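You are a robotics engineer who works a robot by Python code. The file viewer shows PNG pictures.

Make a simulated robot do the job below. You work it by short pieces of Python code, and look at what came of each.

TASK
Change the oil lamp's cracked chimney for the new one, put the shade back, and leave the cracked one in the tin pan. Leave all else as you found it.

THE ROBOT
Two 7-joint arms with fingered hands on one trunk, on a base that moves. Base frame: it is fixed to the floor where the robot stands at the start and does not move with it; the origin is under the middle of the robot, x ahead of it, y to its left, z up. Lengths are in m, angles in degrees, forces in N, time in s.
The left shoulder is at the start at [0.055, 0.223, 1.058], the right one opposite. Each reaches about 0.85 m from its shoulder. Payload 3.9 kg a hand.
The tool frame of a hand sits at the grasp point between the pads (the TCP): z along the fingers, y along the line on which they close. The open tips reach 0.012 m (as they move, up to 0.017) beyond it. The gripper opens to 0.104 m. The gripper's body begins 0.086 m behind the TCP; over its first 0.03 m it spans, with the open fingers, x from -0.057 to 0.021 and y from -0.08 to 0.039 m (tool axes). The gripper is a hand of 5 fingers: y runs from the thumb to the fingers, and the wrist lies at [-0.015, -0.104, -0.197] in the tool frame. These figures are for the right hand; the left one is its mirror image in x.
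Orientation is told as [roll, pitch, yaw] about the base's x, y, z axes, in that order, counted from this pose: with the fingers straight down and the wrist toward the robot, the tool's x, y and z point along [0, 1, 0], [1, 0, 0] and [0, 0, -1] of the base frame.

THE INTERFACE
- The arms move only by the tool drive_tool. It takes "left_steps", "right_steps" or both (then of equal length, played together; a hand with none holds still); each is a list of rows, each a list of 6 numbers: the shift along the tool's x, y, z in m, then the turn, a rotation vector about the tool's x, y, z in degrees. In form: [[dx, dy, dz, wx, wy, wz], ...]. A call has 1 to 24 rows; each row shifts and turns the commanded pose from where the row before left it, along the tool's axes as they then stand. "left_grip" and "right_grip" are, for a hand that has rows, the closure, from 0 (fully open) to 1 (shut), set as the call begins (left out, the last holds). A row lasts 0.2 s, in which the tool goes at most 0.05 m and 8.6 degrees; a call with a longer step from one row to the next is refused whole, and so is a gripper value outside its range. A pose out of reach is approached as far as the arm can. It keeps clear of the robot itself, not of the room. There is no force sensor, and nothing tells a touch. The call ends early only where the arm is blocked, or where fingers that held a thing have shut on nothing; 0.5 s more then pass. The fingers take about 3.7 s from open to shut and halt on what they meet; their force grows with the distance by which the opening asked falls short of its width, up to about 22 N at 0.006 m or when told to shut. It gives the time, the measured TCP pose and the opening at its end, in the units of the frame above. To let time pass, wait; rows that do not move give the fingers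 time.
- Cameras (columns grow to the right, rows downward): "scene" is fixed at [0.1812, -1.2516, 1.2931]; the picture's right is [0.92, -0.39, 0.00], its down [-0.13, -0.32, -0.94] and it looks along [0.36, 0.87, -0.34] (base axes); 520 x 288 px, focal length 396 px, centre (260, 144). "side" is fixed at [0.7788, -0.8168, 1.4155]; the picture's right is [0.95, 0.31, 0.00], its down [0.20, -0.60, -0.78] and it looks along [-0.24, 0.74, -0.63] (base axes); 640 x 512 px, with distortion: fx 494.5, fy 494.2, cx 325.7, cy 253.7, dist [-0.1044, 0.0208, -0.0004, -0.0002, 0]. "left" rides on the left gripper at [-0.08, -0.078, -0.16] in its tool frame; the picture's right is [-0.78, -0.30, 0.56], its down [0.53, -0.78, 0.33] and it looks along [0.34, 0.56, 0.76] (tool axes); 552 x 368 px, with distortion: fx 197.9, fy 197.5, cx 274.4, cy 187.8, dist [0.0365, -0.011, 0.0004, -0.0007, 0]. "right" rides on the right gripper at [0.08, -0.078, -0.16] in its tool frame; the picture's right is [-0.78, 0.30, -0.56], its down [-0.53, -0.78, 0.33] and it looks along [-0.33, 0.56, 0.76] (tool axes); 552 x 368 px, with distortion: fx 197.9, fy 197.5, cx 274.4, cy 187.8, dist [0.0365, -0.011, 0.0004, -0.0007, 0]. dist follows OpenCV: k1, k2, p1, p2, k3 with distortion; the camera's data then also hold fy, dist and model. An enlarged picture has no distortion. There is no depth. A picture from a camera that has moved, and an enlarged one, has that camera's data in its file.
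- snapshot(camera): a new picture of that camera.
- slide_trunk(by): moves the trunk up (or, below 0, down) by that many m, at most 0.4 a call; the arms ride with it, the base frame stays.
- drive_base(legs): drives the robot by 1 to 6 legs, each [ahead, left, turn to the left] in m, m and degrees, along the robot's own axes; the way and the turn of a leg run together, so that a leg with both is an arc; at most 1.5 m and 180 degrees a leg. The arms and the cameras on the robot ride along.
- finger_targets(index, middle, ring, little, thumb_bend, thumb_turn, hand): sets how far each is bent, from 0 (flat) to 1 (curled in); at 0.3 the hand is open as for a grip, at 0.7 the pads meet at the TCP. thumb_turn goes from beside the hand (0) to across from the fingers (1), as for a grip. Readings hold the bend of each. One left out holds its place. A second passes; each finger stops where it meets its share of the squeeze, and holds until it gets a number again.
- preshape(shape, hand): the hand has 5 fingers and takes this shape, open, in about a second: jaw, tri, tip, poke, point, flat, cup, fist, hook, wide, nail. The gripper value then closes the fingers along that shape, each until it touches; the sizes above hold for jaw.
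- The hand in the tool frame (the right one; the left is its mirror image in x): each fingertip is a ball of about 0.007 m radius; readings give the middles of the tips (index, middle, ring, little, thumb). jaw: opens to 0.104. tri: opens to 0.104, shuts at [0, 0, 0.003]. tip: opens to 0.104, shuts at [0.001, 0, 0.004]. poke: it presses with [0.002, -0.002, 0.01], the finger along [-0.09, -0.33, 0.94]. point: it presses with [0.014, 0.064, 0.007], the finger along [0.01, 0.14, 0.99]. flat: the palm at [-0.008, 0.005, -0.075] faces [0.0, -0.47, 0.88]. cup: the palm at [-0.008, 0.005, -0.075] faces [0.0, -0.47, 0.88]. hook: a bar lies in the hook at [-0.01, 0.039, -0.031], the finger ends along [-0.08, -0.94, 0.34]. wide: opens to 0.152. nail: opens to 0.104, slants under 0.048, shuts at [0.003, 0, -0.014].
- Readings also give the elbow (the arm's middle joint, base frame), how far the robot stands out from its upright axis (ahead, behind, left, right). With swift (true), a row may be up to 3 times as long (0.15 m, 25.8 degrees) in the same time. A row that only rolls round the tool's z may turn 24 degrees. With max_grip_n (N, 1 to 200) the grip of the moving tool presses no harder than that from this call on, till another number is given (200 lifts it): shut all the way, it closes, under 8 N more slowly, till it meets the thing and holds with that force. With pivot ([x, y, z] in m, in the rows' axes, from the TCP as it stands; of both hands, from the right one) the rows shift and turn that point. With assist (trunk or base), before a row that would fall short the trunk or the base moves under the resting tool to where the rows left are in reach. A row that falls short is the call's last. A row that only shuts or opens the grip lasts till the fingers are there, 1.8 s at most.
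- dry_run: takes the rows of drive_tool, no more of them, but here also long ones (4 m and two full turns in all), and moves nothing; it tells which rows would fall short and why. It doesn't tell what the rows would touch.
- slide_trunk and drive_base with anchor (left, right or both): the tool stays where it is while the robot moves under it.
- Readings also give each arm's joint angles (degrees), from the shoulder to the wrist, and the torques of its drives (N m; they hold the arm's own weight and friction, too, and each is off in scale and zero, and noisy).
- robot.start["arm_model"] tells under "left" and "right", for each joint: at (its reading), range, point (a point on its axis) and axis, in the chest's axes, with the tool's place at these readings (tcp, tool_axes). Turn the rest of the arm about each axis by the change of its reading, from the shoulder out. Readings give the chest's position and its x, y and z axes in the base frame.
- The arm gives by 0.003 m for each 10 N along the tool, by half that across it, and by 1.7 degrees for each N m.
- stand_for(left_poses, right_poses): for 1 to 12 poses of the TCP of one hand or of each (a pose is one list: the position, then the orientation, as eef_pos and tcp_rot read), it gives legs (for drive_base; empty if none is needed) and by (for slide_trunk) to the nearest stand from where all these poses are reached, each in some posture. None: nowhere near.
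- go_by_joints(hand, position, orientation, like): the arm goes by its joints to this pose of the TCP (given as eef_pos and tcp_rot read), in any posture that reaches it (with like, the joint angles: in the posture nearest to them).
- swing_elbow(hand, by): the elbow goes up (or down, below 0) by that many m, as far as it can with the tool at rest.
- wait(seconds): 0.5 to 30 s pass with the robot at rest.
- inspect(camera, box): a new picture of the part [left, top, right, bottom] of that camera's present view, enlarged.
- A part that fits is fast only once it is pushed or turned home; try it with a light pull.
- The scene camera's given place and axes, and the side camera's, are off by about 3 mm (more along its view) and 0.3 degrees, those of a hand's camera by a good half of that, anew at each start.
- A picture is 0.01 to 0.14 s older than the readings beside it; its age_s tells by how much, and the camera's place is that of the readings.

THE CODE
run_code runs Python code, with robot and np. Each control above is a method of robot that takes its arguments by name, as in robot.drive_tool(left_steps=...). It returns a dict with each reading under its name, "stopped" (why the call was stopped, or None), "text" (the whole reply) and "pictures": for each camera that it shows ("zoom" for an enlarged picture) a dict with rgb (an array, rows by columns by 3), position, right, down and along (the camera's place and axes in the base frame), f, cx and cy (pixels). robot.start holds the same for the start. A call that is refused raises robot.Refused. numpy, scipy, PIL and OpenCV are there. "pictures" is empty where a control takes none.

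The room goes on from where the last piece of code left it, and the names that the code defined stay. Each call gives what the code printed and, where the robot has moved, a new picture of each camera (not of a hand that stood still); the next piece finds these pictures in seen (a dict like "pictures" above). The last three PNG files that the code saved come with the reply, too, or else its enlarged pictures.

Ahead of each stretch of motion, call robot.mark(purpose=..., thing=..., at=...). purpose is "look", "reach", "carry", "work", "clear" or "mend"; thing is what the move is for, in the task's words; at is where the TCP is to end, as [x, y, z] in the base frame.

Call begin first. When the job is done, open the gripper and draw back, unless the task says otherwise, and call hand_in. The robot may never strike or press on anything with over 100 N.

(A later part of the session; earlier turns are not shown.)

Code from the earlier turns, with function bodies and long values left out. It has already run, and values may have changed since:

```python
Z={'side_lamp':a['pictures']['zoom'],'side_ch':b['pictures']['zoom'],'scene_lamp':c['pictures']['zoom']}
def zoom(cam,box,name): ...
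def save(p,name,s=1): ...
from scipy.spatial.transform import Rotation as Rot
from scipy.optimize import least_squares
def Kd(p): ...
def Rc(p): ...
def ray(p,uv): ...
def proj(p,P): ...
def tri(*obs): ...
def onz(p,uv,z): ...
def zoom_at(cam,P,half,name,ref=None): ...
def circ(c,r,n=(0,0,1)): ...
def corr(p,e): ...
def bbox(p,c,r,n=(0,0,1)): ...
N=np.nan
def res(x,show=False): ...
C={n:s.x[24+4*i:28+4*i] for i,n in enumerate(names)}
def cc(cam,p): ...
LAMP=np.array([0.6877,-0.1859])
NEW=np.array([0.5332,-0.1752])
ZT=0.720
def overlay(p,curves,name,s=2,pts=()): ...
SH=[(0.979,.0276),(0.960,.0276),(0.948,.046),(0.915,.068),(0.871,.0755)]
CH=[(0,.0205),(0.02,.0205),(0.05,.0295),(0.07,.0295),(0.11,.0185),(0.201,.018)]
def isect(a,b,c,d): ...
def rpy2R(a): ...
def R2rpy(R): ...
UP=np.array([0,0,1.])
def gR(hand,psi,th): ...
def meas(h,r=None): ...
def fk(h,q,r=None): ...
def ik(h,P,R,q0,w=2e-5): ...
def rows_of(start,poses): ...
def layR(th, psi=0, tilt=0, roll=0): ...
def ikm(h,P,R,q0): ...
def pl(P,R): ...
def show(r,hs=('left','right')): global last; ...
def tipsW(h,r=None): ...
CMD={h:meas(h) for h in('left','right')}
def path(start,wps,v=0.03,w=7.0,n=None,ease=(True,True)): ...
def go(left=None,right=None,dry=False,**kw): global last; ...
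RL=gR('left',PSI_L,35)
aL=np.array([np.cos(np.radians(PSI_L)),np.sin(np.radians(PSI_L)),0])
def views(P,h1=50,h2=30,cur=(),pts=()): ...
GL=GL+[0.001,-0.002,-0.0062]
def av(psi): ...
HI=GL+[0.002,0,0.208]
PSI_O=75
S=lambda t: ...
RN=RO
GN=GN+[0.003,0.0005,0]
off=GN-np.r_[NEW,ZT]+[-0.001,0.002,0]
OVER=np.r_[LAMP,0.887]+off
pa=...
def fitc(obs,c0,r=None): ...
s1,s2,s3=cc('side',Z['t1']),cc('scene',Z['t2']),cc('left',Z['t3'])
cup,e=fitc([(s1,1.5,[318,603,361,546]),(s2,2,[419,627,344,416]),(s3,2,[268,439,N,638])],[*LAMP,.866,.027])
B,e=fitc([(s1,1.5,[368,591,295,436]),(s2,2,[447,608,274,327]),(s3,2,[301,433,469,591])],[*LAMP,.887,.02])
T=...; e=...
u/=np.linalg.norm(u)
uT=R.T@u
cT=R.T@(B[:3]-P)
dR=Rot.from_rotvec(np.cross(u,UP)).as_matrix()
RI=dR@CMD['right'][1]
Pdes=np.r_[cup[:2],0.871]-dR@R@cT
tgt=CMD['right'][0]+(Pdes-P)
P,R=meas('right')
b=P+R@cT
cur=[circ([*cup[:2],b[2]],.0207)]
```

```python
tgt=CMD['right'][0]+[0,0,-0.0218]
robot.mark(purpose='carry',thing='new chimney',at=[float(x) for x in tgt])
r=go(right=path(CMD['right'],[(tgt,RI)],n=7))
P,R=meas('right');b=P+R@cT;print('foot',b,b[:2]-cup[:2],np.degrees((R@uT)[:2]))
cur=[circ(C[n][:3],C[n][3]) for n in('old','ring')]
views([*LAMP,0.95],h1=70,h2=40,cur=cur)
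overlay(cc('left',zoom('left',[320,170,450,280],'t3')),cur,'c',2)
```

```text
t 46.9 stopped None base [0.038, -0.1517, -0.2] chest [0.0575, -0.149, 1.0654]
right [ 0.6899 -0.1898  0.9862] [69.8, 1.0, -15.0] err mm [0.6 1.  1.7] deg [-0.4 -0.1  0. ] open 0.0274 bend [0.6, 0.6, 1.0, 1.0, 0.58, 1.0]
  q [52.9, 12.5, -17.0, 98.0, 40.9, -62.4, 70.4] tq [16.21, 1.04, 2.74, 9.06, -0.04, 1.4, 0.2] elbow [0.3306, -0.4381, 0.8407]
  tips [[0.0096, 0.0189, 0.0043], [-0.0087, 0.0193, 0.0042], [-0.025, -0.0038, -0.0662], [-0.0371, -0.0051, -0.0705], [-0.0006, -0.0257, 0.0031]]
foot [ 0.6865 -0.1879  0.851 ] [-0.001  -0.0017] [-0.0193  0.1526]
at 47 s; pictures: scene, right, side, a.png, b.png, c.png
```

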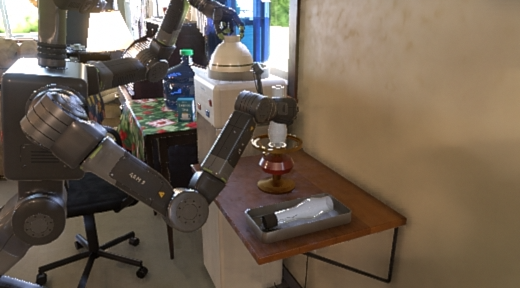

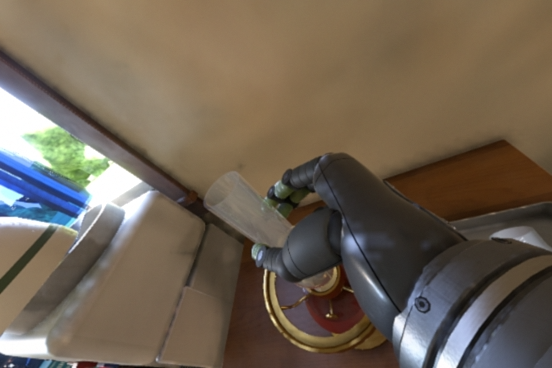

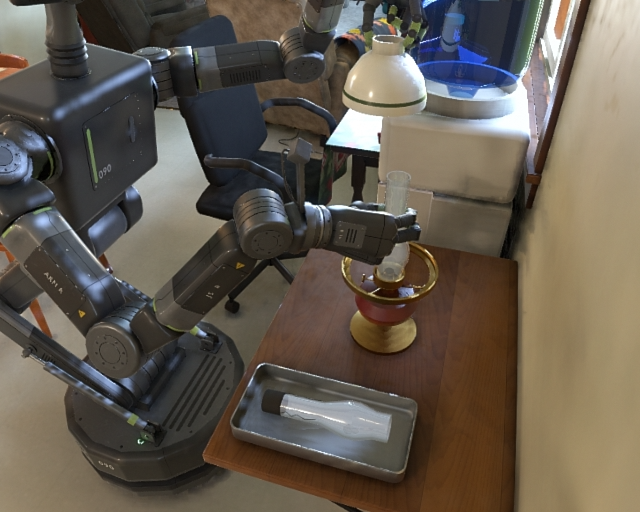

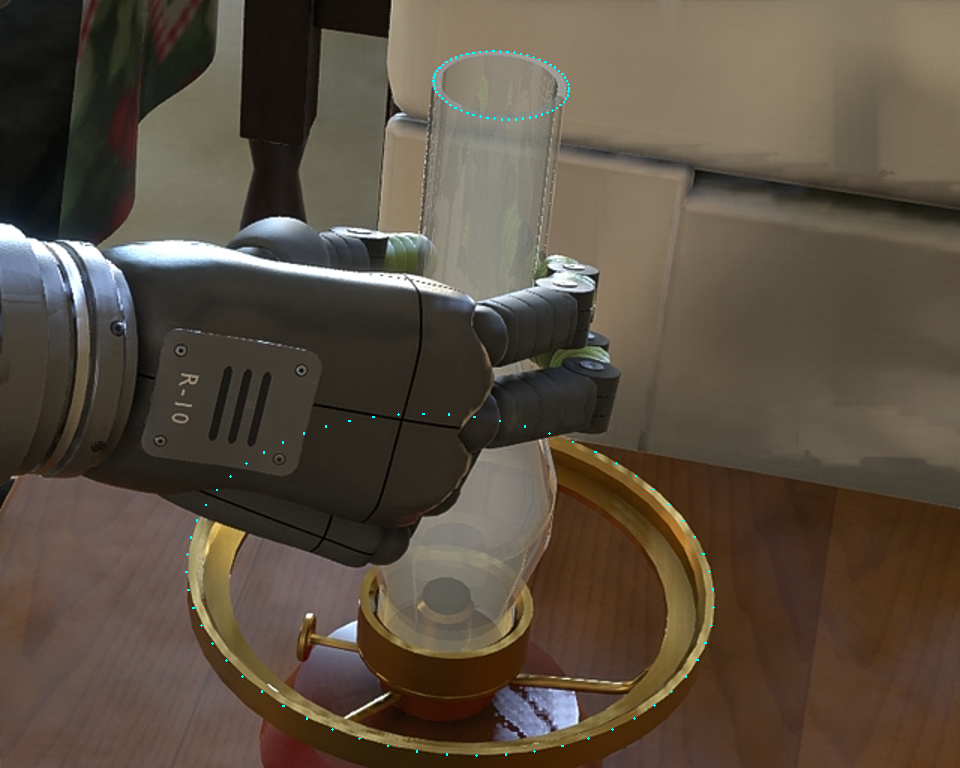

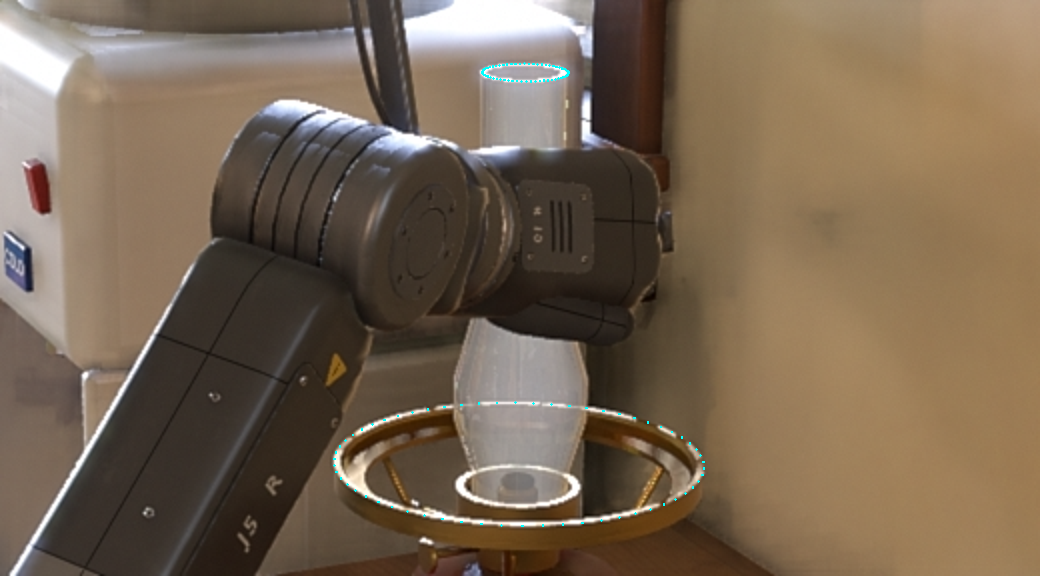

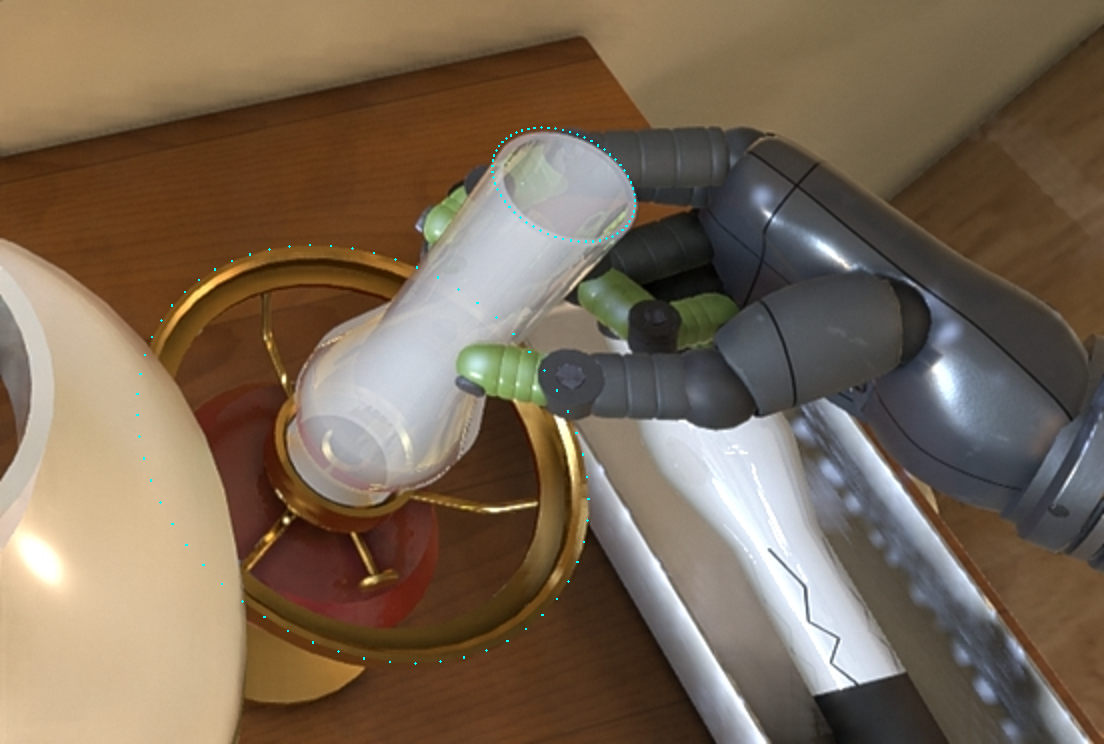

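```python
PARK=np.array([0.49,-0.38,1.01])
robot.mark(purpose='clear',thing='new chimney',at=[float(x) for x in PARK])
r=go(right=[CMD['right']],right_grip=0.3)
P0=CMD['right'][0]
pR=path(CMD['right'],[(P0-0.07*av(PSI_O)+[0,0,.004],RI),(P0-0.13*av(PSI_O)+[-0.03,0,.012],RI),(PARK,gR('right',65,65))],n=14)
MID=GL+[0.002,-0.0007,0.108]
pL=path(CMD['left'],[(HI+[-0.008,0.03,0],RL),(GL+[0.002,-0.0007,0.195],RL),(MID,RL)],v=0.024)
pL=[CMD['left']]*3+pL;pR=pR+[pR[-1]]*(len(pL)-len(pR));print(len(pL))
d=go(left=pL,right=pR,dry=True)
assert 'every row is in reach' in d['text']
robot.mark(purpose='carry',thing='shade',at=[float(x) for x in GL])
r=go(left=pL,right=pR,right_grip=0.0)
dz=meas('left')[0][2]-0.9720
cur=[circ(C[n][:3],C[n][3]) for n in('old','ring')]+[circ([*LAMP,z+dz],rr) for z,rr in (SH[0],SH[-1])]
views([*LAMP,0.99],h1=80,h2=45,cur=cur)
overlay(cc('left',zoom('left',[220,175,340,275],'t3')),cur,'c',2)
```

```text
t 48.6 stopped None base [0.038, -0.1517, -0.2] chest [0.0574, -0.149, 1.0654]
right [ 0.6896 -0.1896  0.9858] [69.8, 1.1, -15.0] err mm [0.3 1.2 1.3] deg [-0.3  0.   0. ] open 0.0751 bend [0.42, 0.42, 0.96, 0.97, 0.41, 0.99]
  q [52.9, 12.5, -17.0, 98.0, 40.8, -62.4, 70.4] tq [16.65, 0.98, 2.85, 8.67, 0.01, 1.37, 0.17] elbow [0.3306, -0.4381, 0.8407]
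  tips [[0.0079, 0.0442, 0.0043], [-0.0072, 0.0435, 0.0042], [-0.0257, -0.0087, -0.057], [-0.0359, -0.0081, -0.0632], [-0.0001, -0.0457, 0.0037]]
19
dry 19 every row is in reach
left fingertips at the last pose, as now bent (base frame): [[0.719, -0.19, 1.082], [0.717, -0.177, 1.072], [0.681, -0.127, 1.12], [0.679, -0.114, 1.117], [0.655, -0.189, 1.078]]
right fingertips at the last pose, as now bent (base frame): [[0.532, -0.39, 1.016], [0.529, -0.396, 1.002], [0.456, -0.43, 1.012], [0.451, -0.439, 1.004], [0.45, -0.356, 1.009]]
t 53.6 stopped None base [0.038, -0.1517, -0.2] chest [0.0573, -0.1515, 1.0634]
left [ 0.6887 -0.1822  1.0823] [-35.1, 0.0, 5.0] err mm [-1.7  2.4  2. ] deg [-0.1 -0.   0. ] open 0.0457 bend [0.54, 0.54, 1.0, 1.0, 0.51, 1.0]
  q [93.9, 9.1, -43.6, 73.9, 51.5, -84.4, 65.7] tq [16.79, -1.83, 8.66, 4.07, -0.45, 1.46, -0.02] elbow [0.4195, 0.1146, 1.042]
  tips [[-0.0073, 0.0272, 0.0041], [0.009, 0.0287, 0.0044], [0.0248, -0.0038, -0.065], [0.0368, -0.0054, -0.07], [0.0006, -0.0348, 0.0035]]
right [ 0.4894 -0.3778  1.0105] [65.0, -0.2, -25.2] err mm [-0.6  2.2  0.5] deg [-0.1 -0.2 -0.2] open 0.0979 bend [0.3, 0.3, 0.95, 0.96, 0.34, 0.97]
  q [24.8, 39.0, 18.9, 140.4, 60.5, -80.4, 81.8] tq [8.11, 7.26, 3.21, 4.8, -0.16, 1.23, 0.19] elbow [0.1813, -0.5852, 0.8225]
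  tips [[0.0086, 0.0576, 0.0029], [-0.0083, 0.0586, 0.0027], [-0.0255, -0.0068, -0.0569], [-0.0361, -0.0081, -0.0621], [-0.0001, -0.0587, 0.002]]
at 54 s; pictures: scene, right, left, side, a.png, b.png, c.png
```

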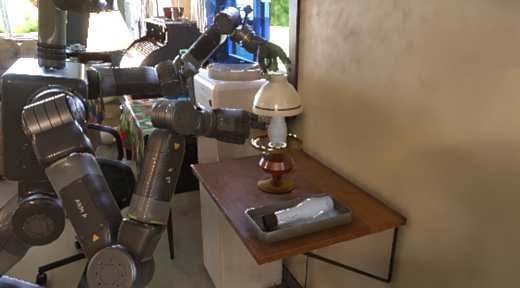

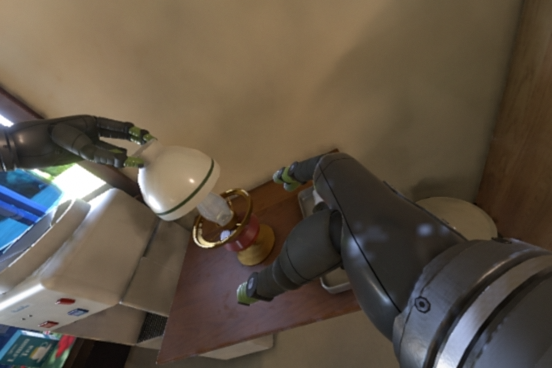

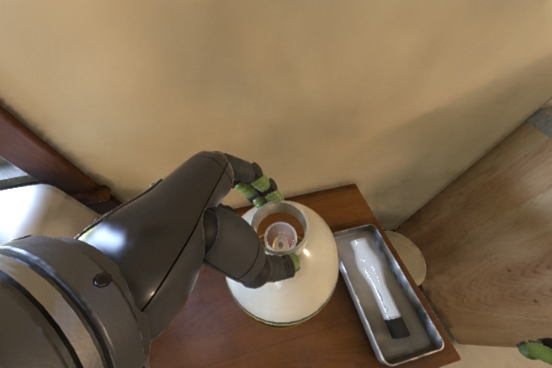

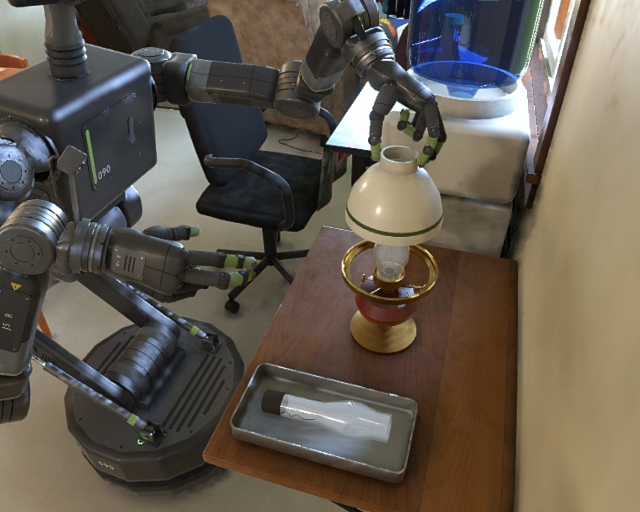

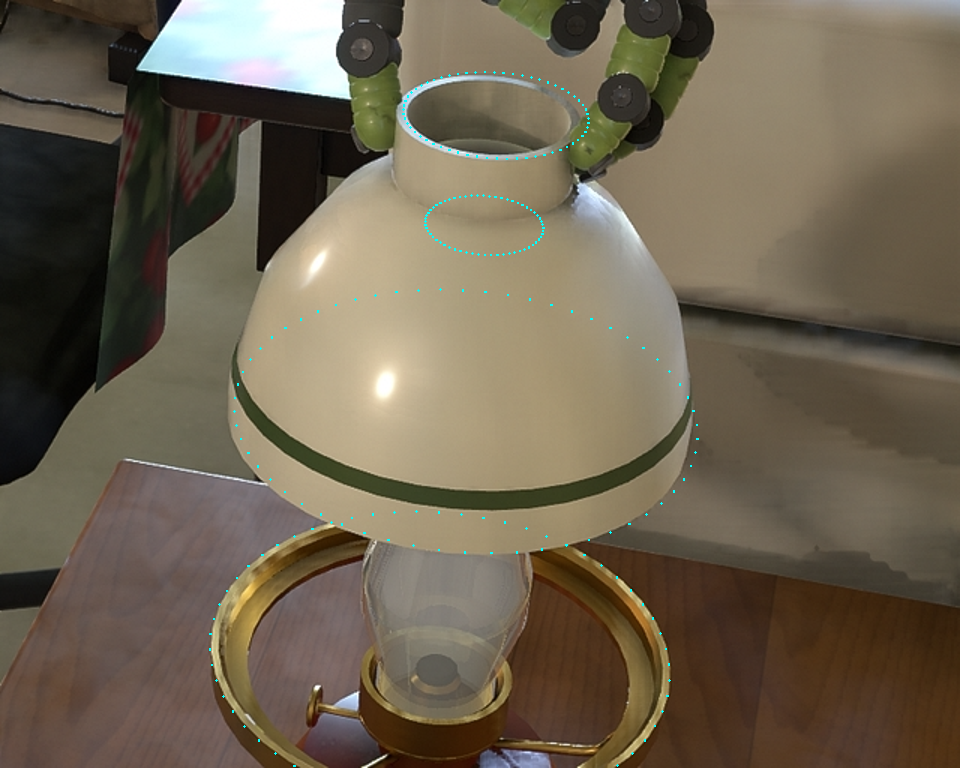

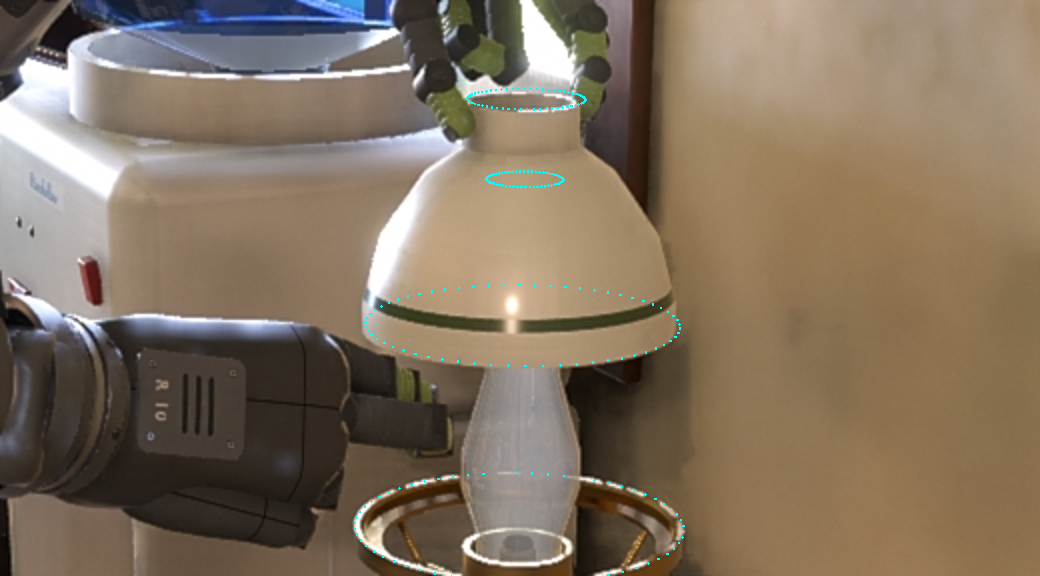

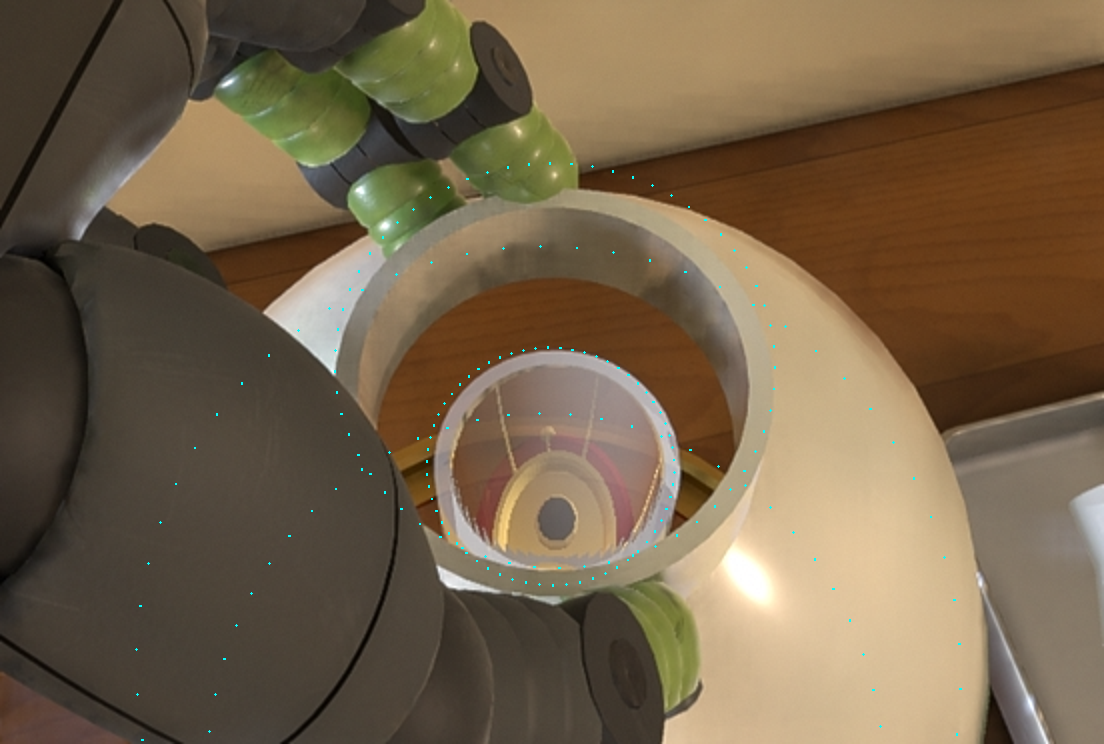

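```python
NEAR=np.array([MID[0]+0.0015,MID[1]-0.0005,0.985])
r=go(left=path(CMD['left'],[(np.r_[NEAR[:2],MID[2]-0.02],RL),(NEAR,RL)],v=0.014))
dz=meas('left')[0][2]-0.9725
cur=[circ(C[n][:3],C[n][3]) for n in('old','ring')]+[circ([*C['ring'][:2],z+dz],rr) for z,rr in (SH[0],SH[-1])]
views([*LAMP,0.94],h1=65,h2=36,cur=cur)
overlay(cc('right',zoom('right',[140,155,290,260],'t3')),cur,'c',2)
```

```text
t 55.8 stopped None base [0.038, -0.1517, -0.2] chest [0.0571, -0.1515, 1.0637]
left [ 0.6908 -0.1843  0.9856] [-35.1, 0.0, 5.0] err mm [-1.1  0.8  0.6] deg [-0.1 -0.   0. ] open 0.0457 bend [0.54, 0.54, 1.0, 1.0, 0.51, 1.0]
  q [82.6, 12.4, -47.3, 80.7, 47.0, -77.1, 67.7] tq [16.58, -1.6, 9.58, 5.18, -0.42, 1.42, -0.02] elbow [0.408, 0.1311, 0.9807]
  tips [[-0.0073, 0.0272, 0.0041], [0.009, 0.0287, 0.0044], [0.0248, -0.0038, -0.065], [0.0368, -0.0054, -0.07], [0.0006, -0.0348, 0.0035]]
at 56 s; pictures: scene, left, side, a.png, b.png, c.png
```

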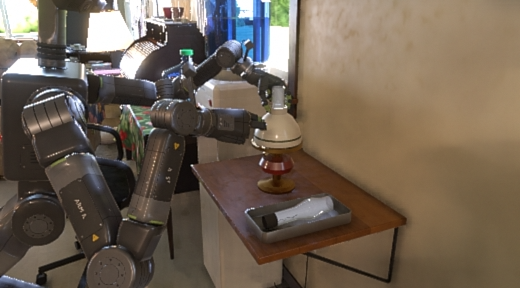

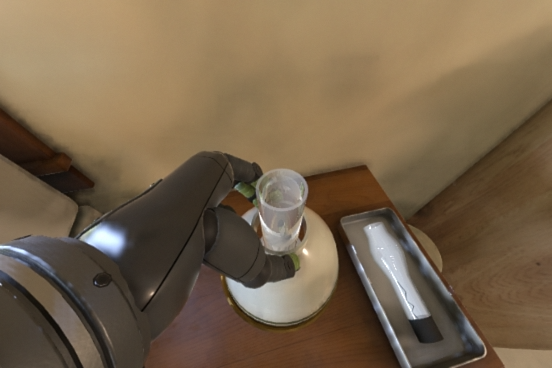

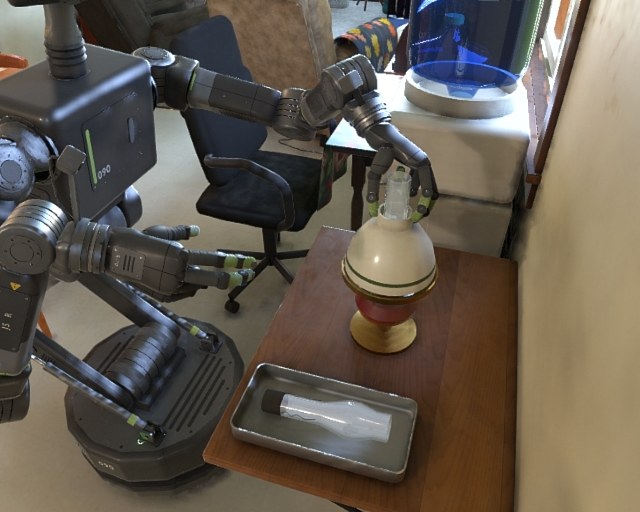

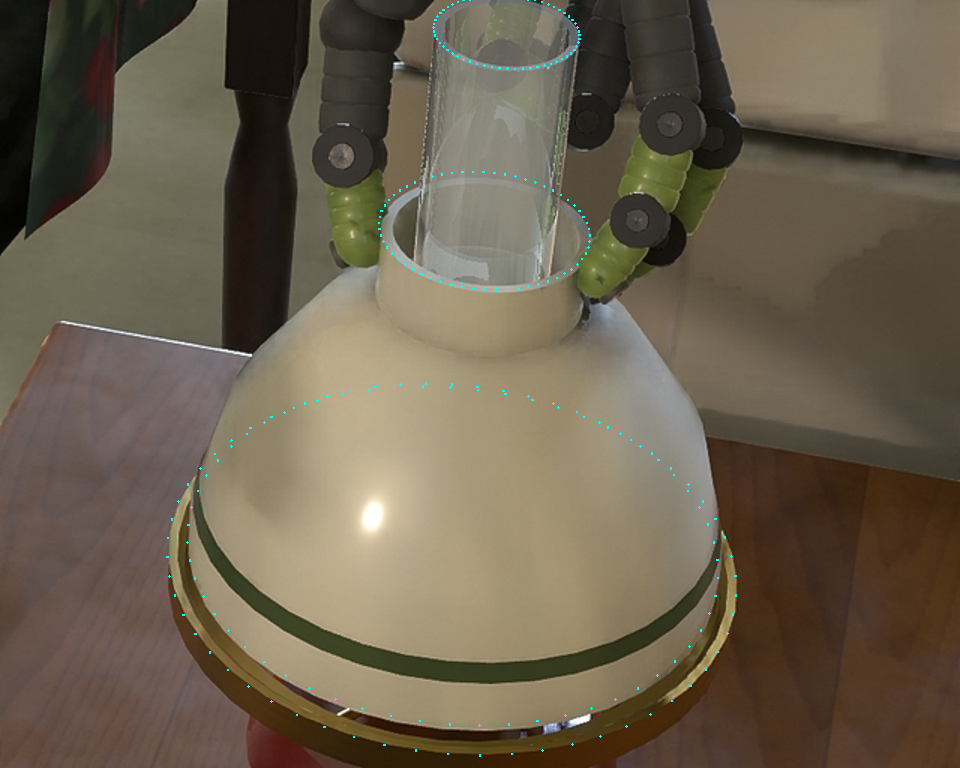

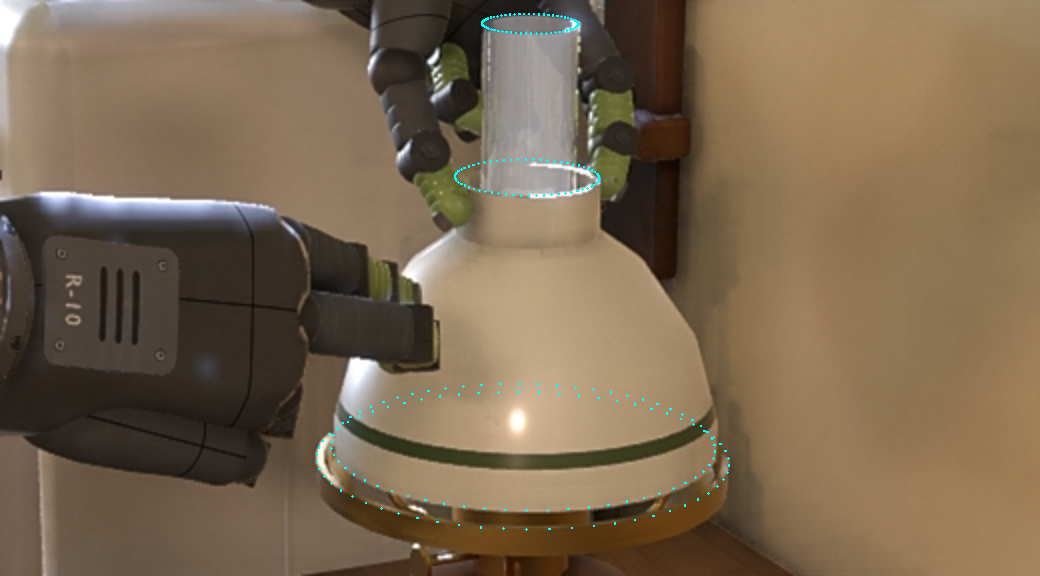

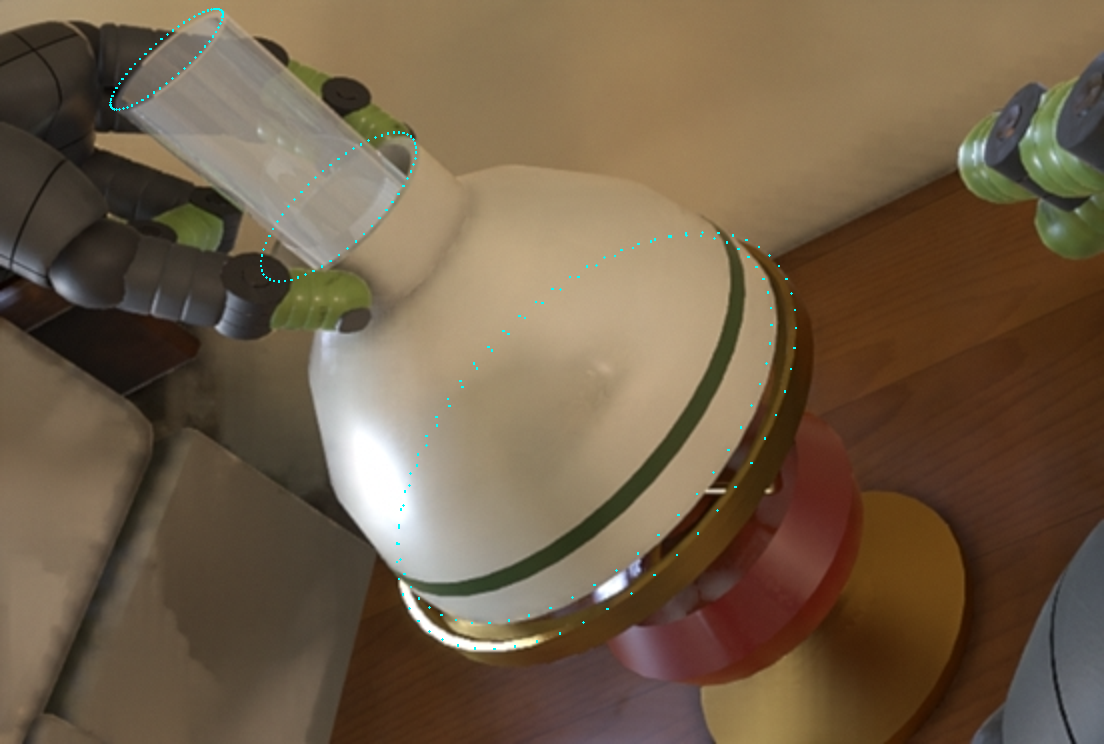

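```python
SEAT=np.r_[NEAR[0]-0.0005,NEAR[1],0.9708]
robot.mark(purpose='carry',thing='shade',at=[float(x) for x in SEAT])
r=go(left=path(CMD['left'],[(SEAT,RL)],n=5))
cur=[circ(C[n][:3],C[n][3]) for n in('old','ring','neck')]
views([*LAMP,0.95],h1=68,h2=38,cur=cur)
overlay(cc('right',zoom('right',[140,155,290,260],'t3')),cur,'c',2)
```

```text
t 56.9 stopped None base [0.038, -0.1517, -0.2] chest [0.0569, -0.1516, 1.0638]
left [ 0.6903 -0.1853  0.9732] [-35.1, -0.1, 5.0] err mm [-1.1 -0.2  2.4] deg [-0.1 -0.1 -0. ] open 0.0458 bend [0.54, 0.54, 1.0, 1.0, 0.52, 1.0]
  q [81.2, 12.7, -47.6, 81.3, 46.2, -76.0, 67.8] tq [14.45, -1.79, 8.29, 4.08, -0.43, 1.09, -0.01] elbow [0.4041, 0.1292, 0.972]
  tips [[-0.0073, 0.0272, 0.0041], [0.009, 0.0287, 0.0044], [0.0248, -0.0038, -0.065], [0.0368, -0.0054, -0.07], [0.0006, -0.0348, 0.0035]]
at 57 s; pictures: scene, left, side, a.png, b.png, c.png
```

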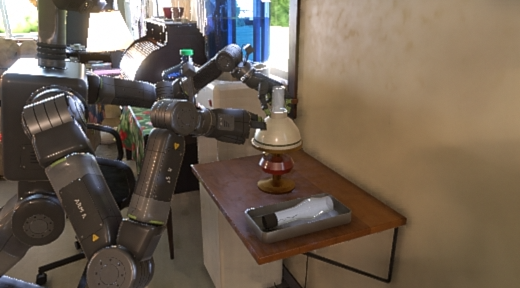

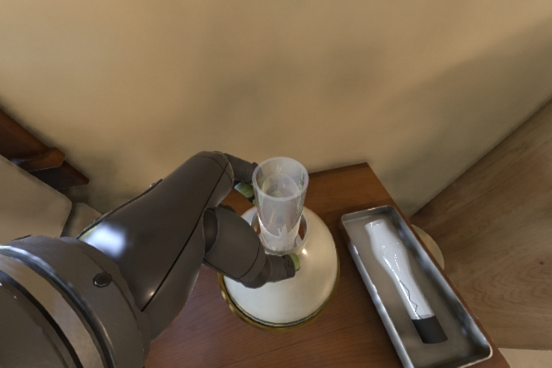

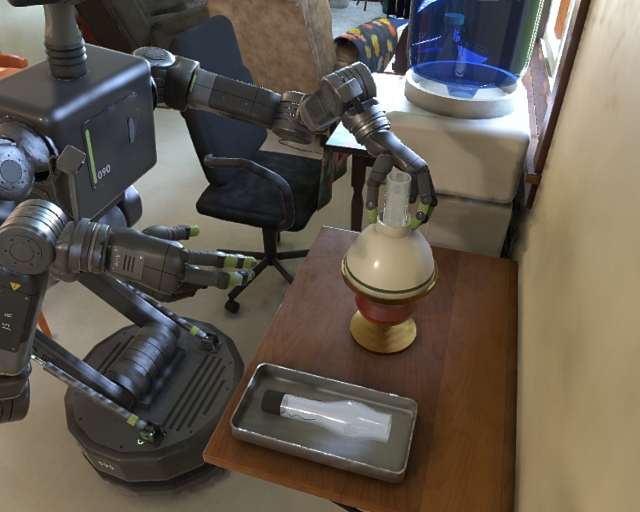

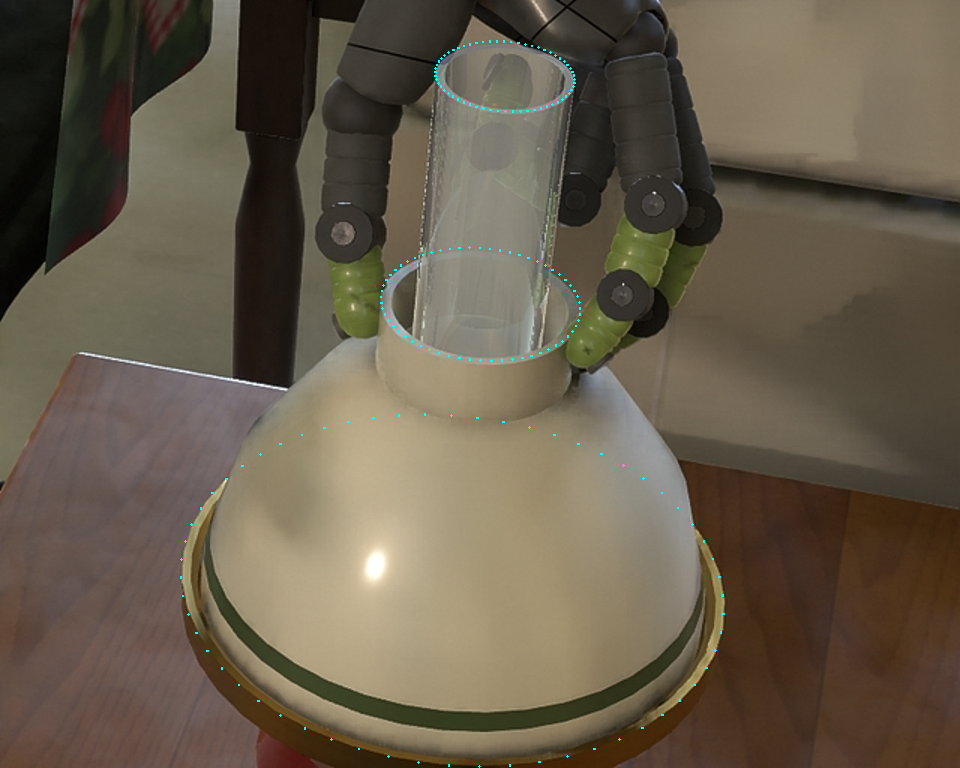

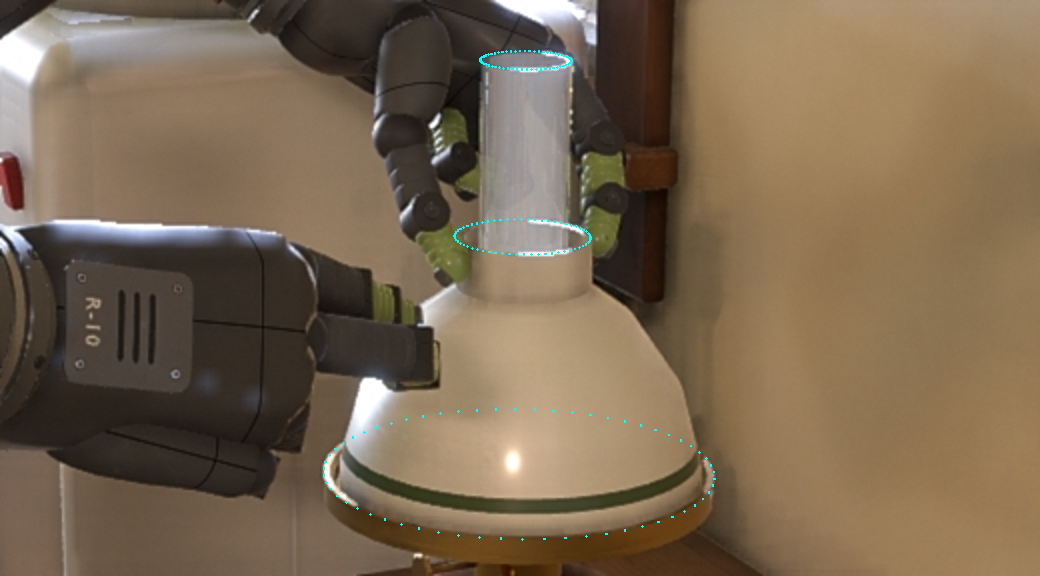

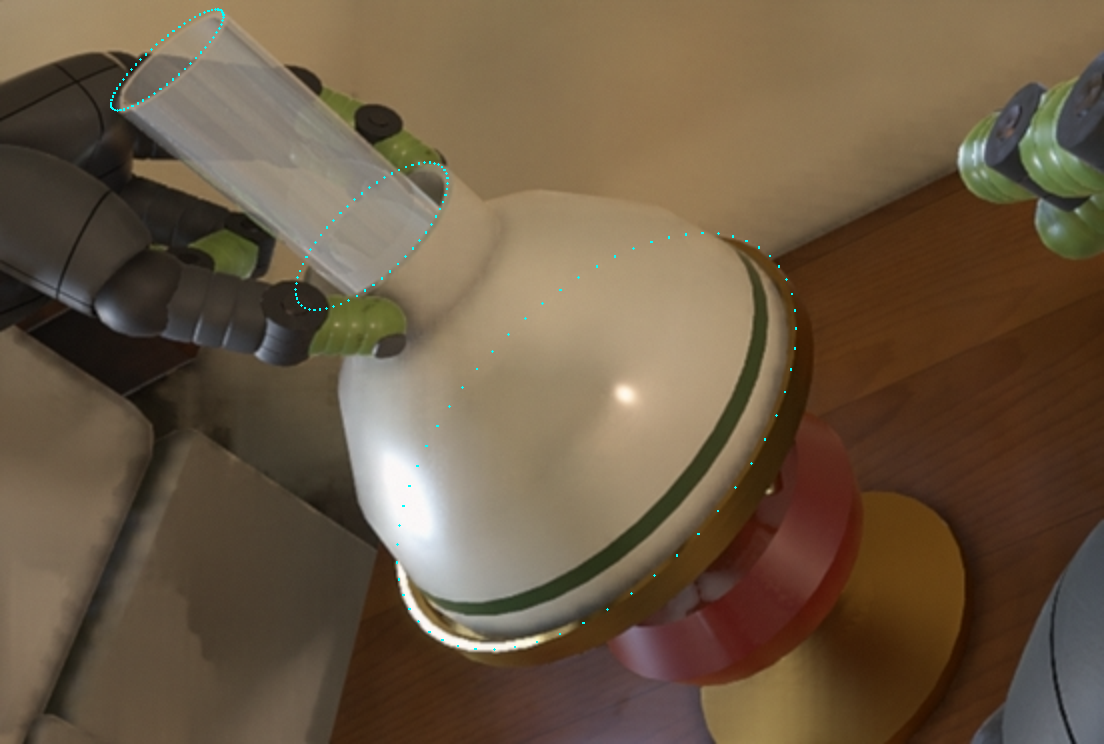

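```python
END=np.array([0.60,-0.01,1.08])
robot.mark(purpose='clear',thing='shade',at=[float(x) for x in END])
r=go(left=[CMD['left']],left_grip=0.2)
pa=path(CMD['left'],[(SEAT-0.065*aL+[0,0,0.04],RL),(END,RL)],v=0.025)
r=go(left=pa,left_grip=0.0)
cur=[circ(C[n][:3],C[n][3]) for n in('old','ring','neck','foot')]
views([*LAMP,0.89],h1=105,h2=60,cur=cur)
save(zoom('side',[222,340,432,500],'t3'),'c',1.5)
```

```text
t 58.7 stopped None base [0.038, -0.1517, -0.2] chest [0.0568, -0.1515, 1.0638]
left [ 0.691  -0.1848  0.9715] [-35.1, 0.0, 5.0] err mm [-0.4  0.3  0.7] deg [-0.1 -0.   0. ] open 0.0844 bend [0.38, 0.38, 0.96, 0.97, 0.37, 0.98]
  q [81.1, 12.7, -47.6, 81.1, 46.2, -76.0, 67.7] tq [15.7, -2.22, 8.98, 3.65, -0.41, 1.03, -0.16] elbow [0.4041, 0.1292, 0.972]
  tips [[-0.0082, 0.0471, 0.004], [0.0092, 0.0475, 0.0043], [0.0248, -0.0069, -0.0564], [0.0371, -0.0081, -0.0631], [-0.0002, -0.0503, 0.0031]]
t 62.1 stopped None base [0.038, -0.1517, -0.2] chest [0.0563, -0.1508, 1.0658]
left [ 0.5992 -0.0091  1.0812] [-35.1, 0.0, 5.0] err mm [-0.8  0.9  1.2] deg [-0.1 -0.   0. ] open 0.0998 bend [0.3, 0.3, 0.95, 0.96, 0.15, 0.97]
  q [83.4, 36.5, -31.7, 102.2, 67.0, -93.3, 64.9] tq [12.32, -0.33, 7.54, 1.24, -0.46, 0.98, -0.03] elbow [0.3596, 0.2589, 1.0054]
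  tips [[-0.0093, 0.0592, 0.0031], [0.0085, 0.0596, 0.0038], [0.0248, -0.0069, -0.0564], [0.0364, -0.0082, -0.0616], [-0.0002, -0.0599, 0.0008]]
at 62 s; pictures: scene, left, side, a.png, b.png, c.png
```

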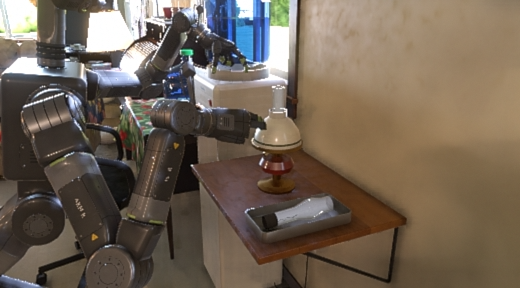

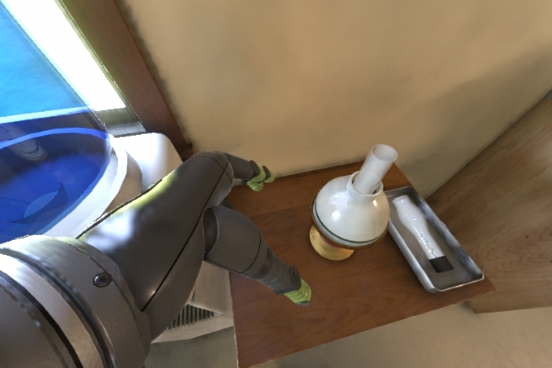

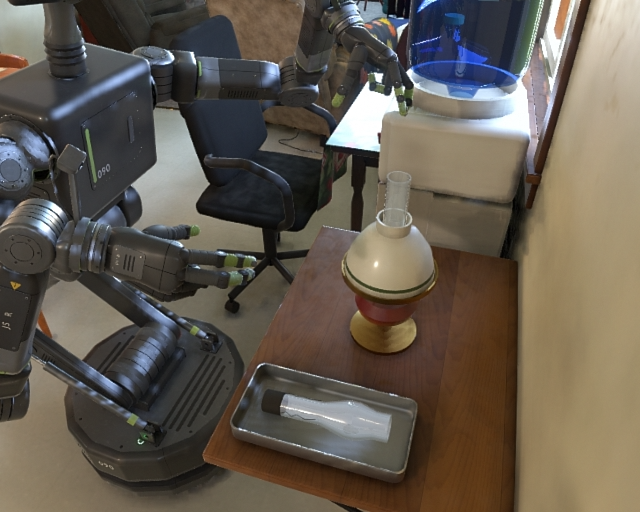

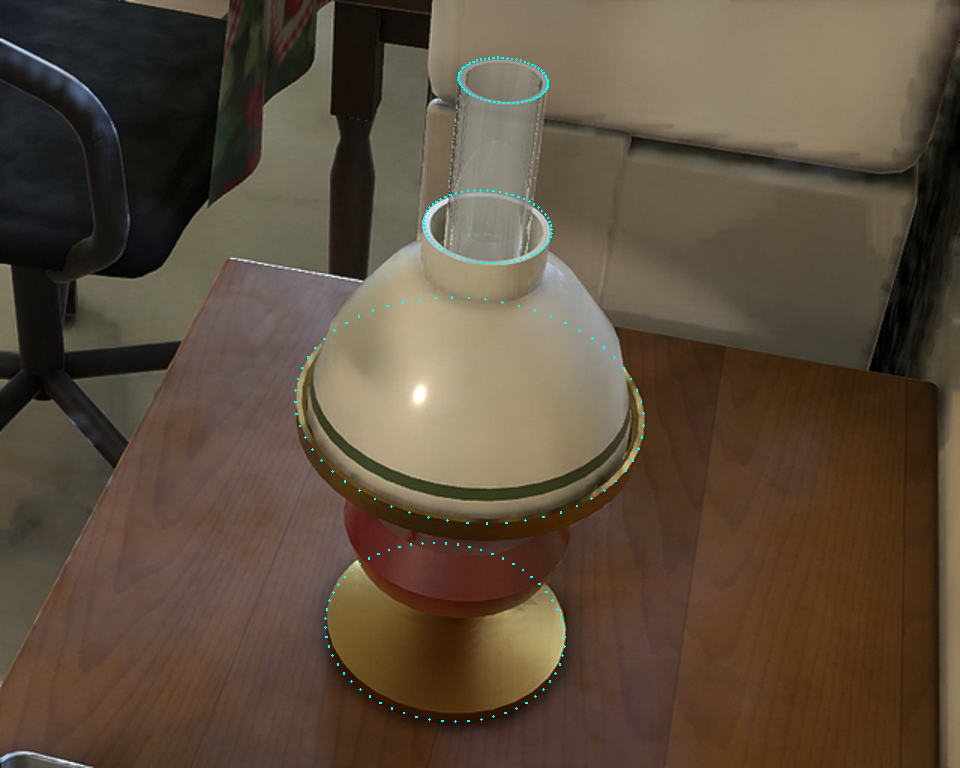

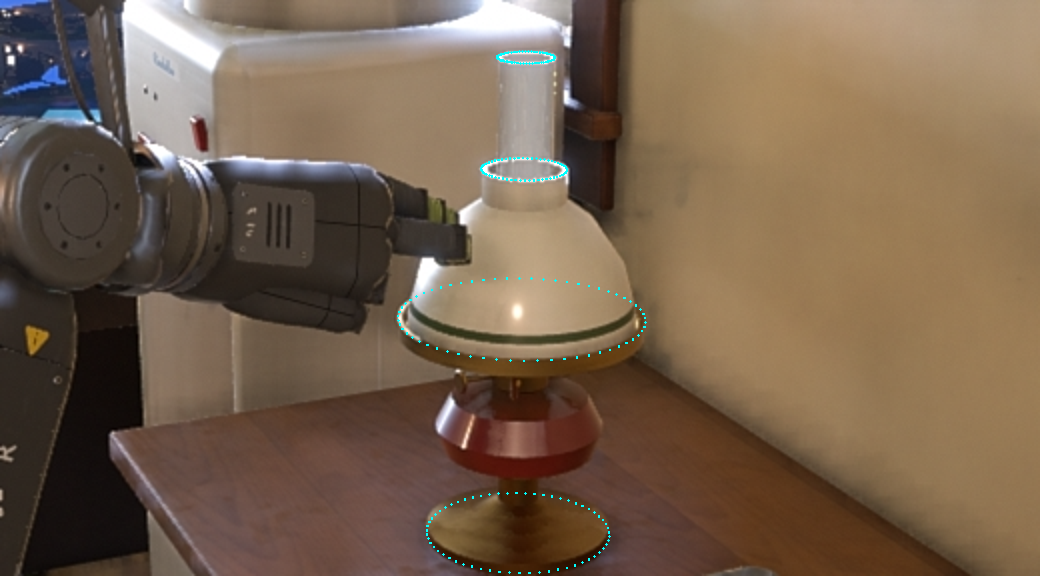

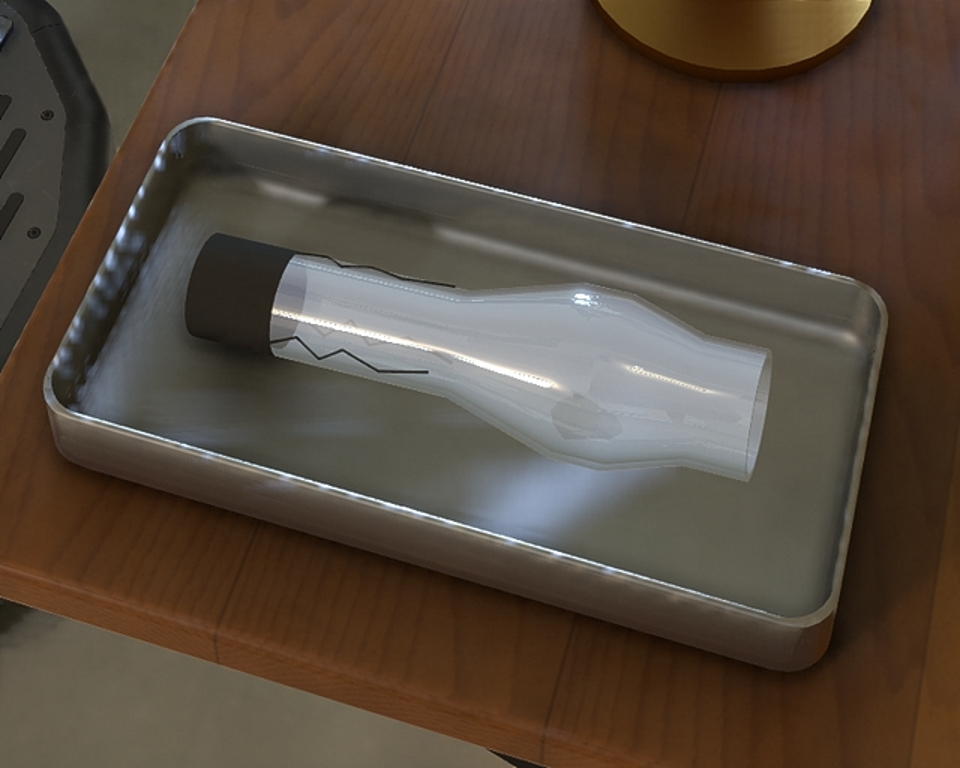

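Request:
hand_in()

```text
Handed in.
```

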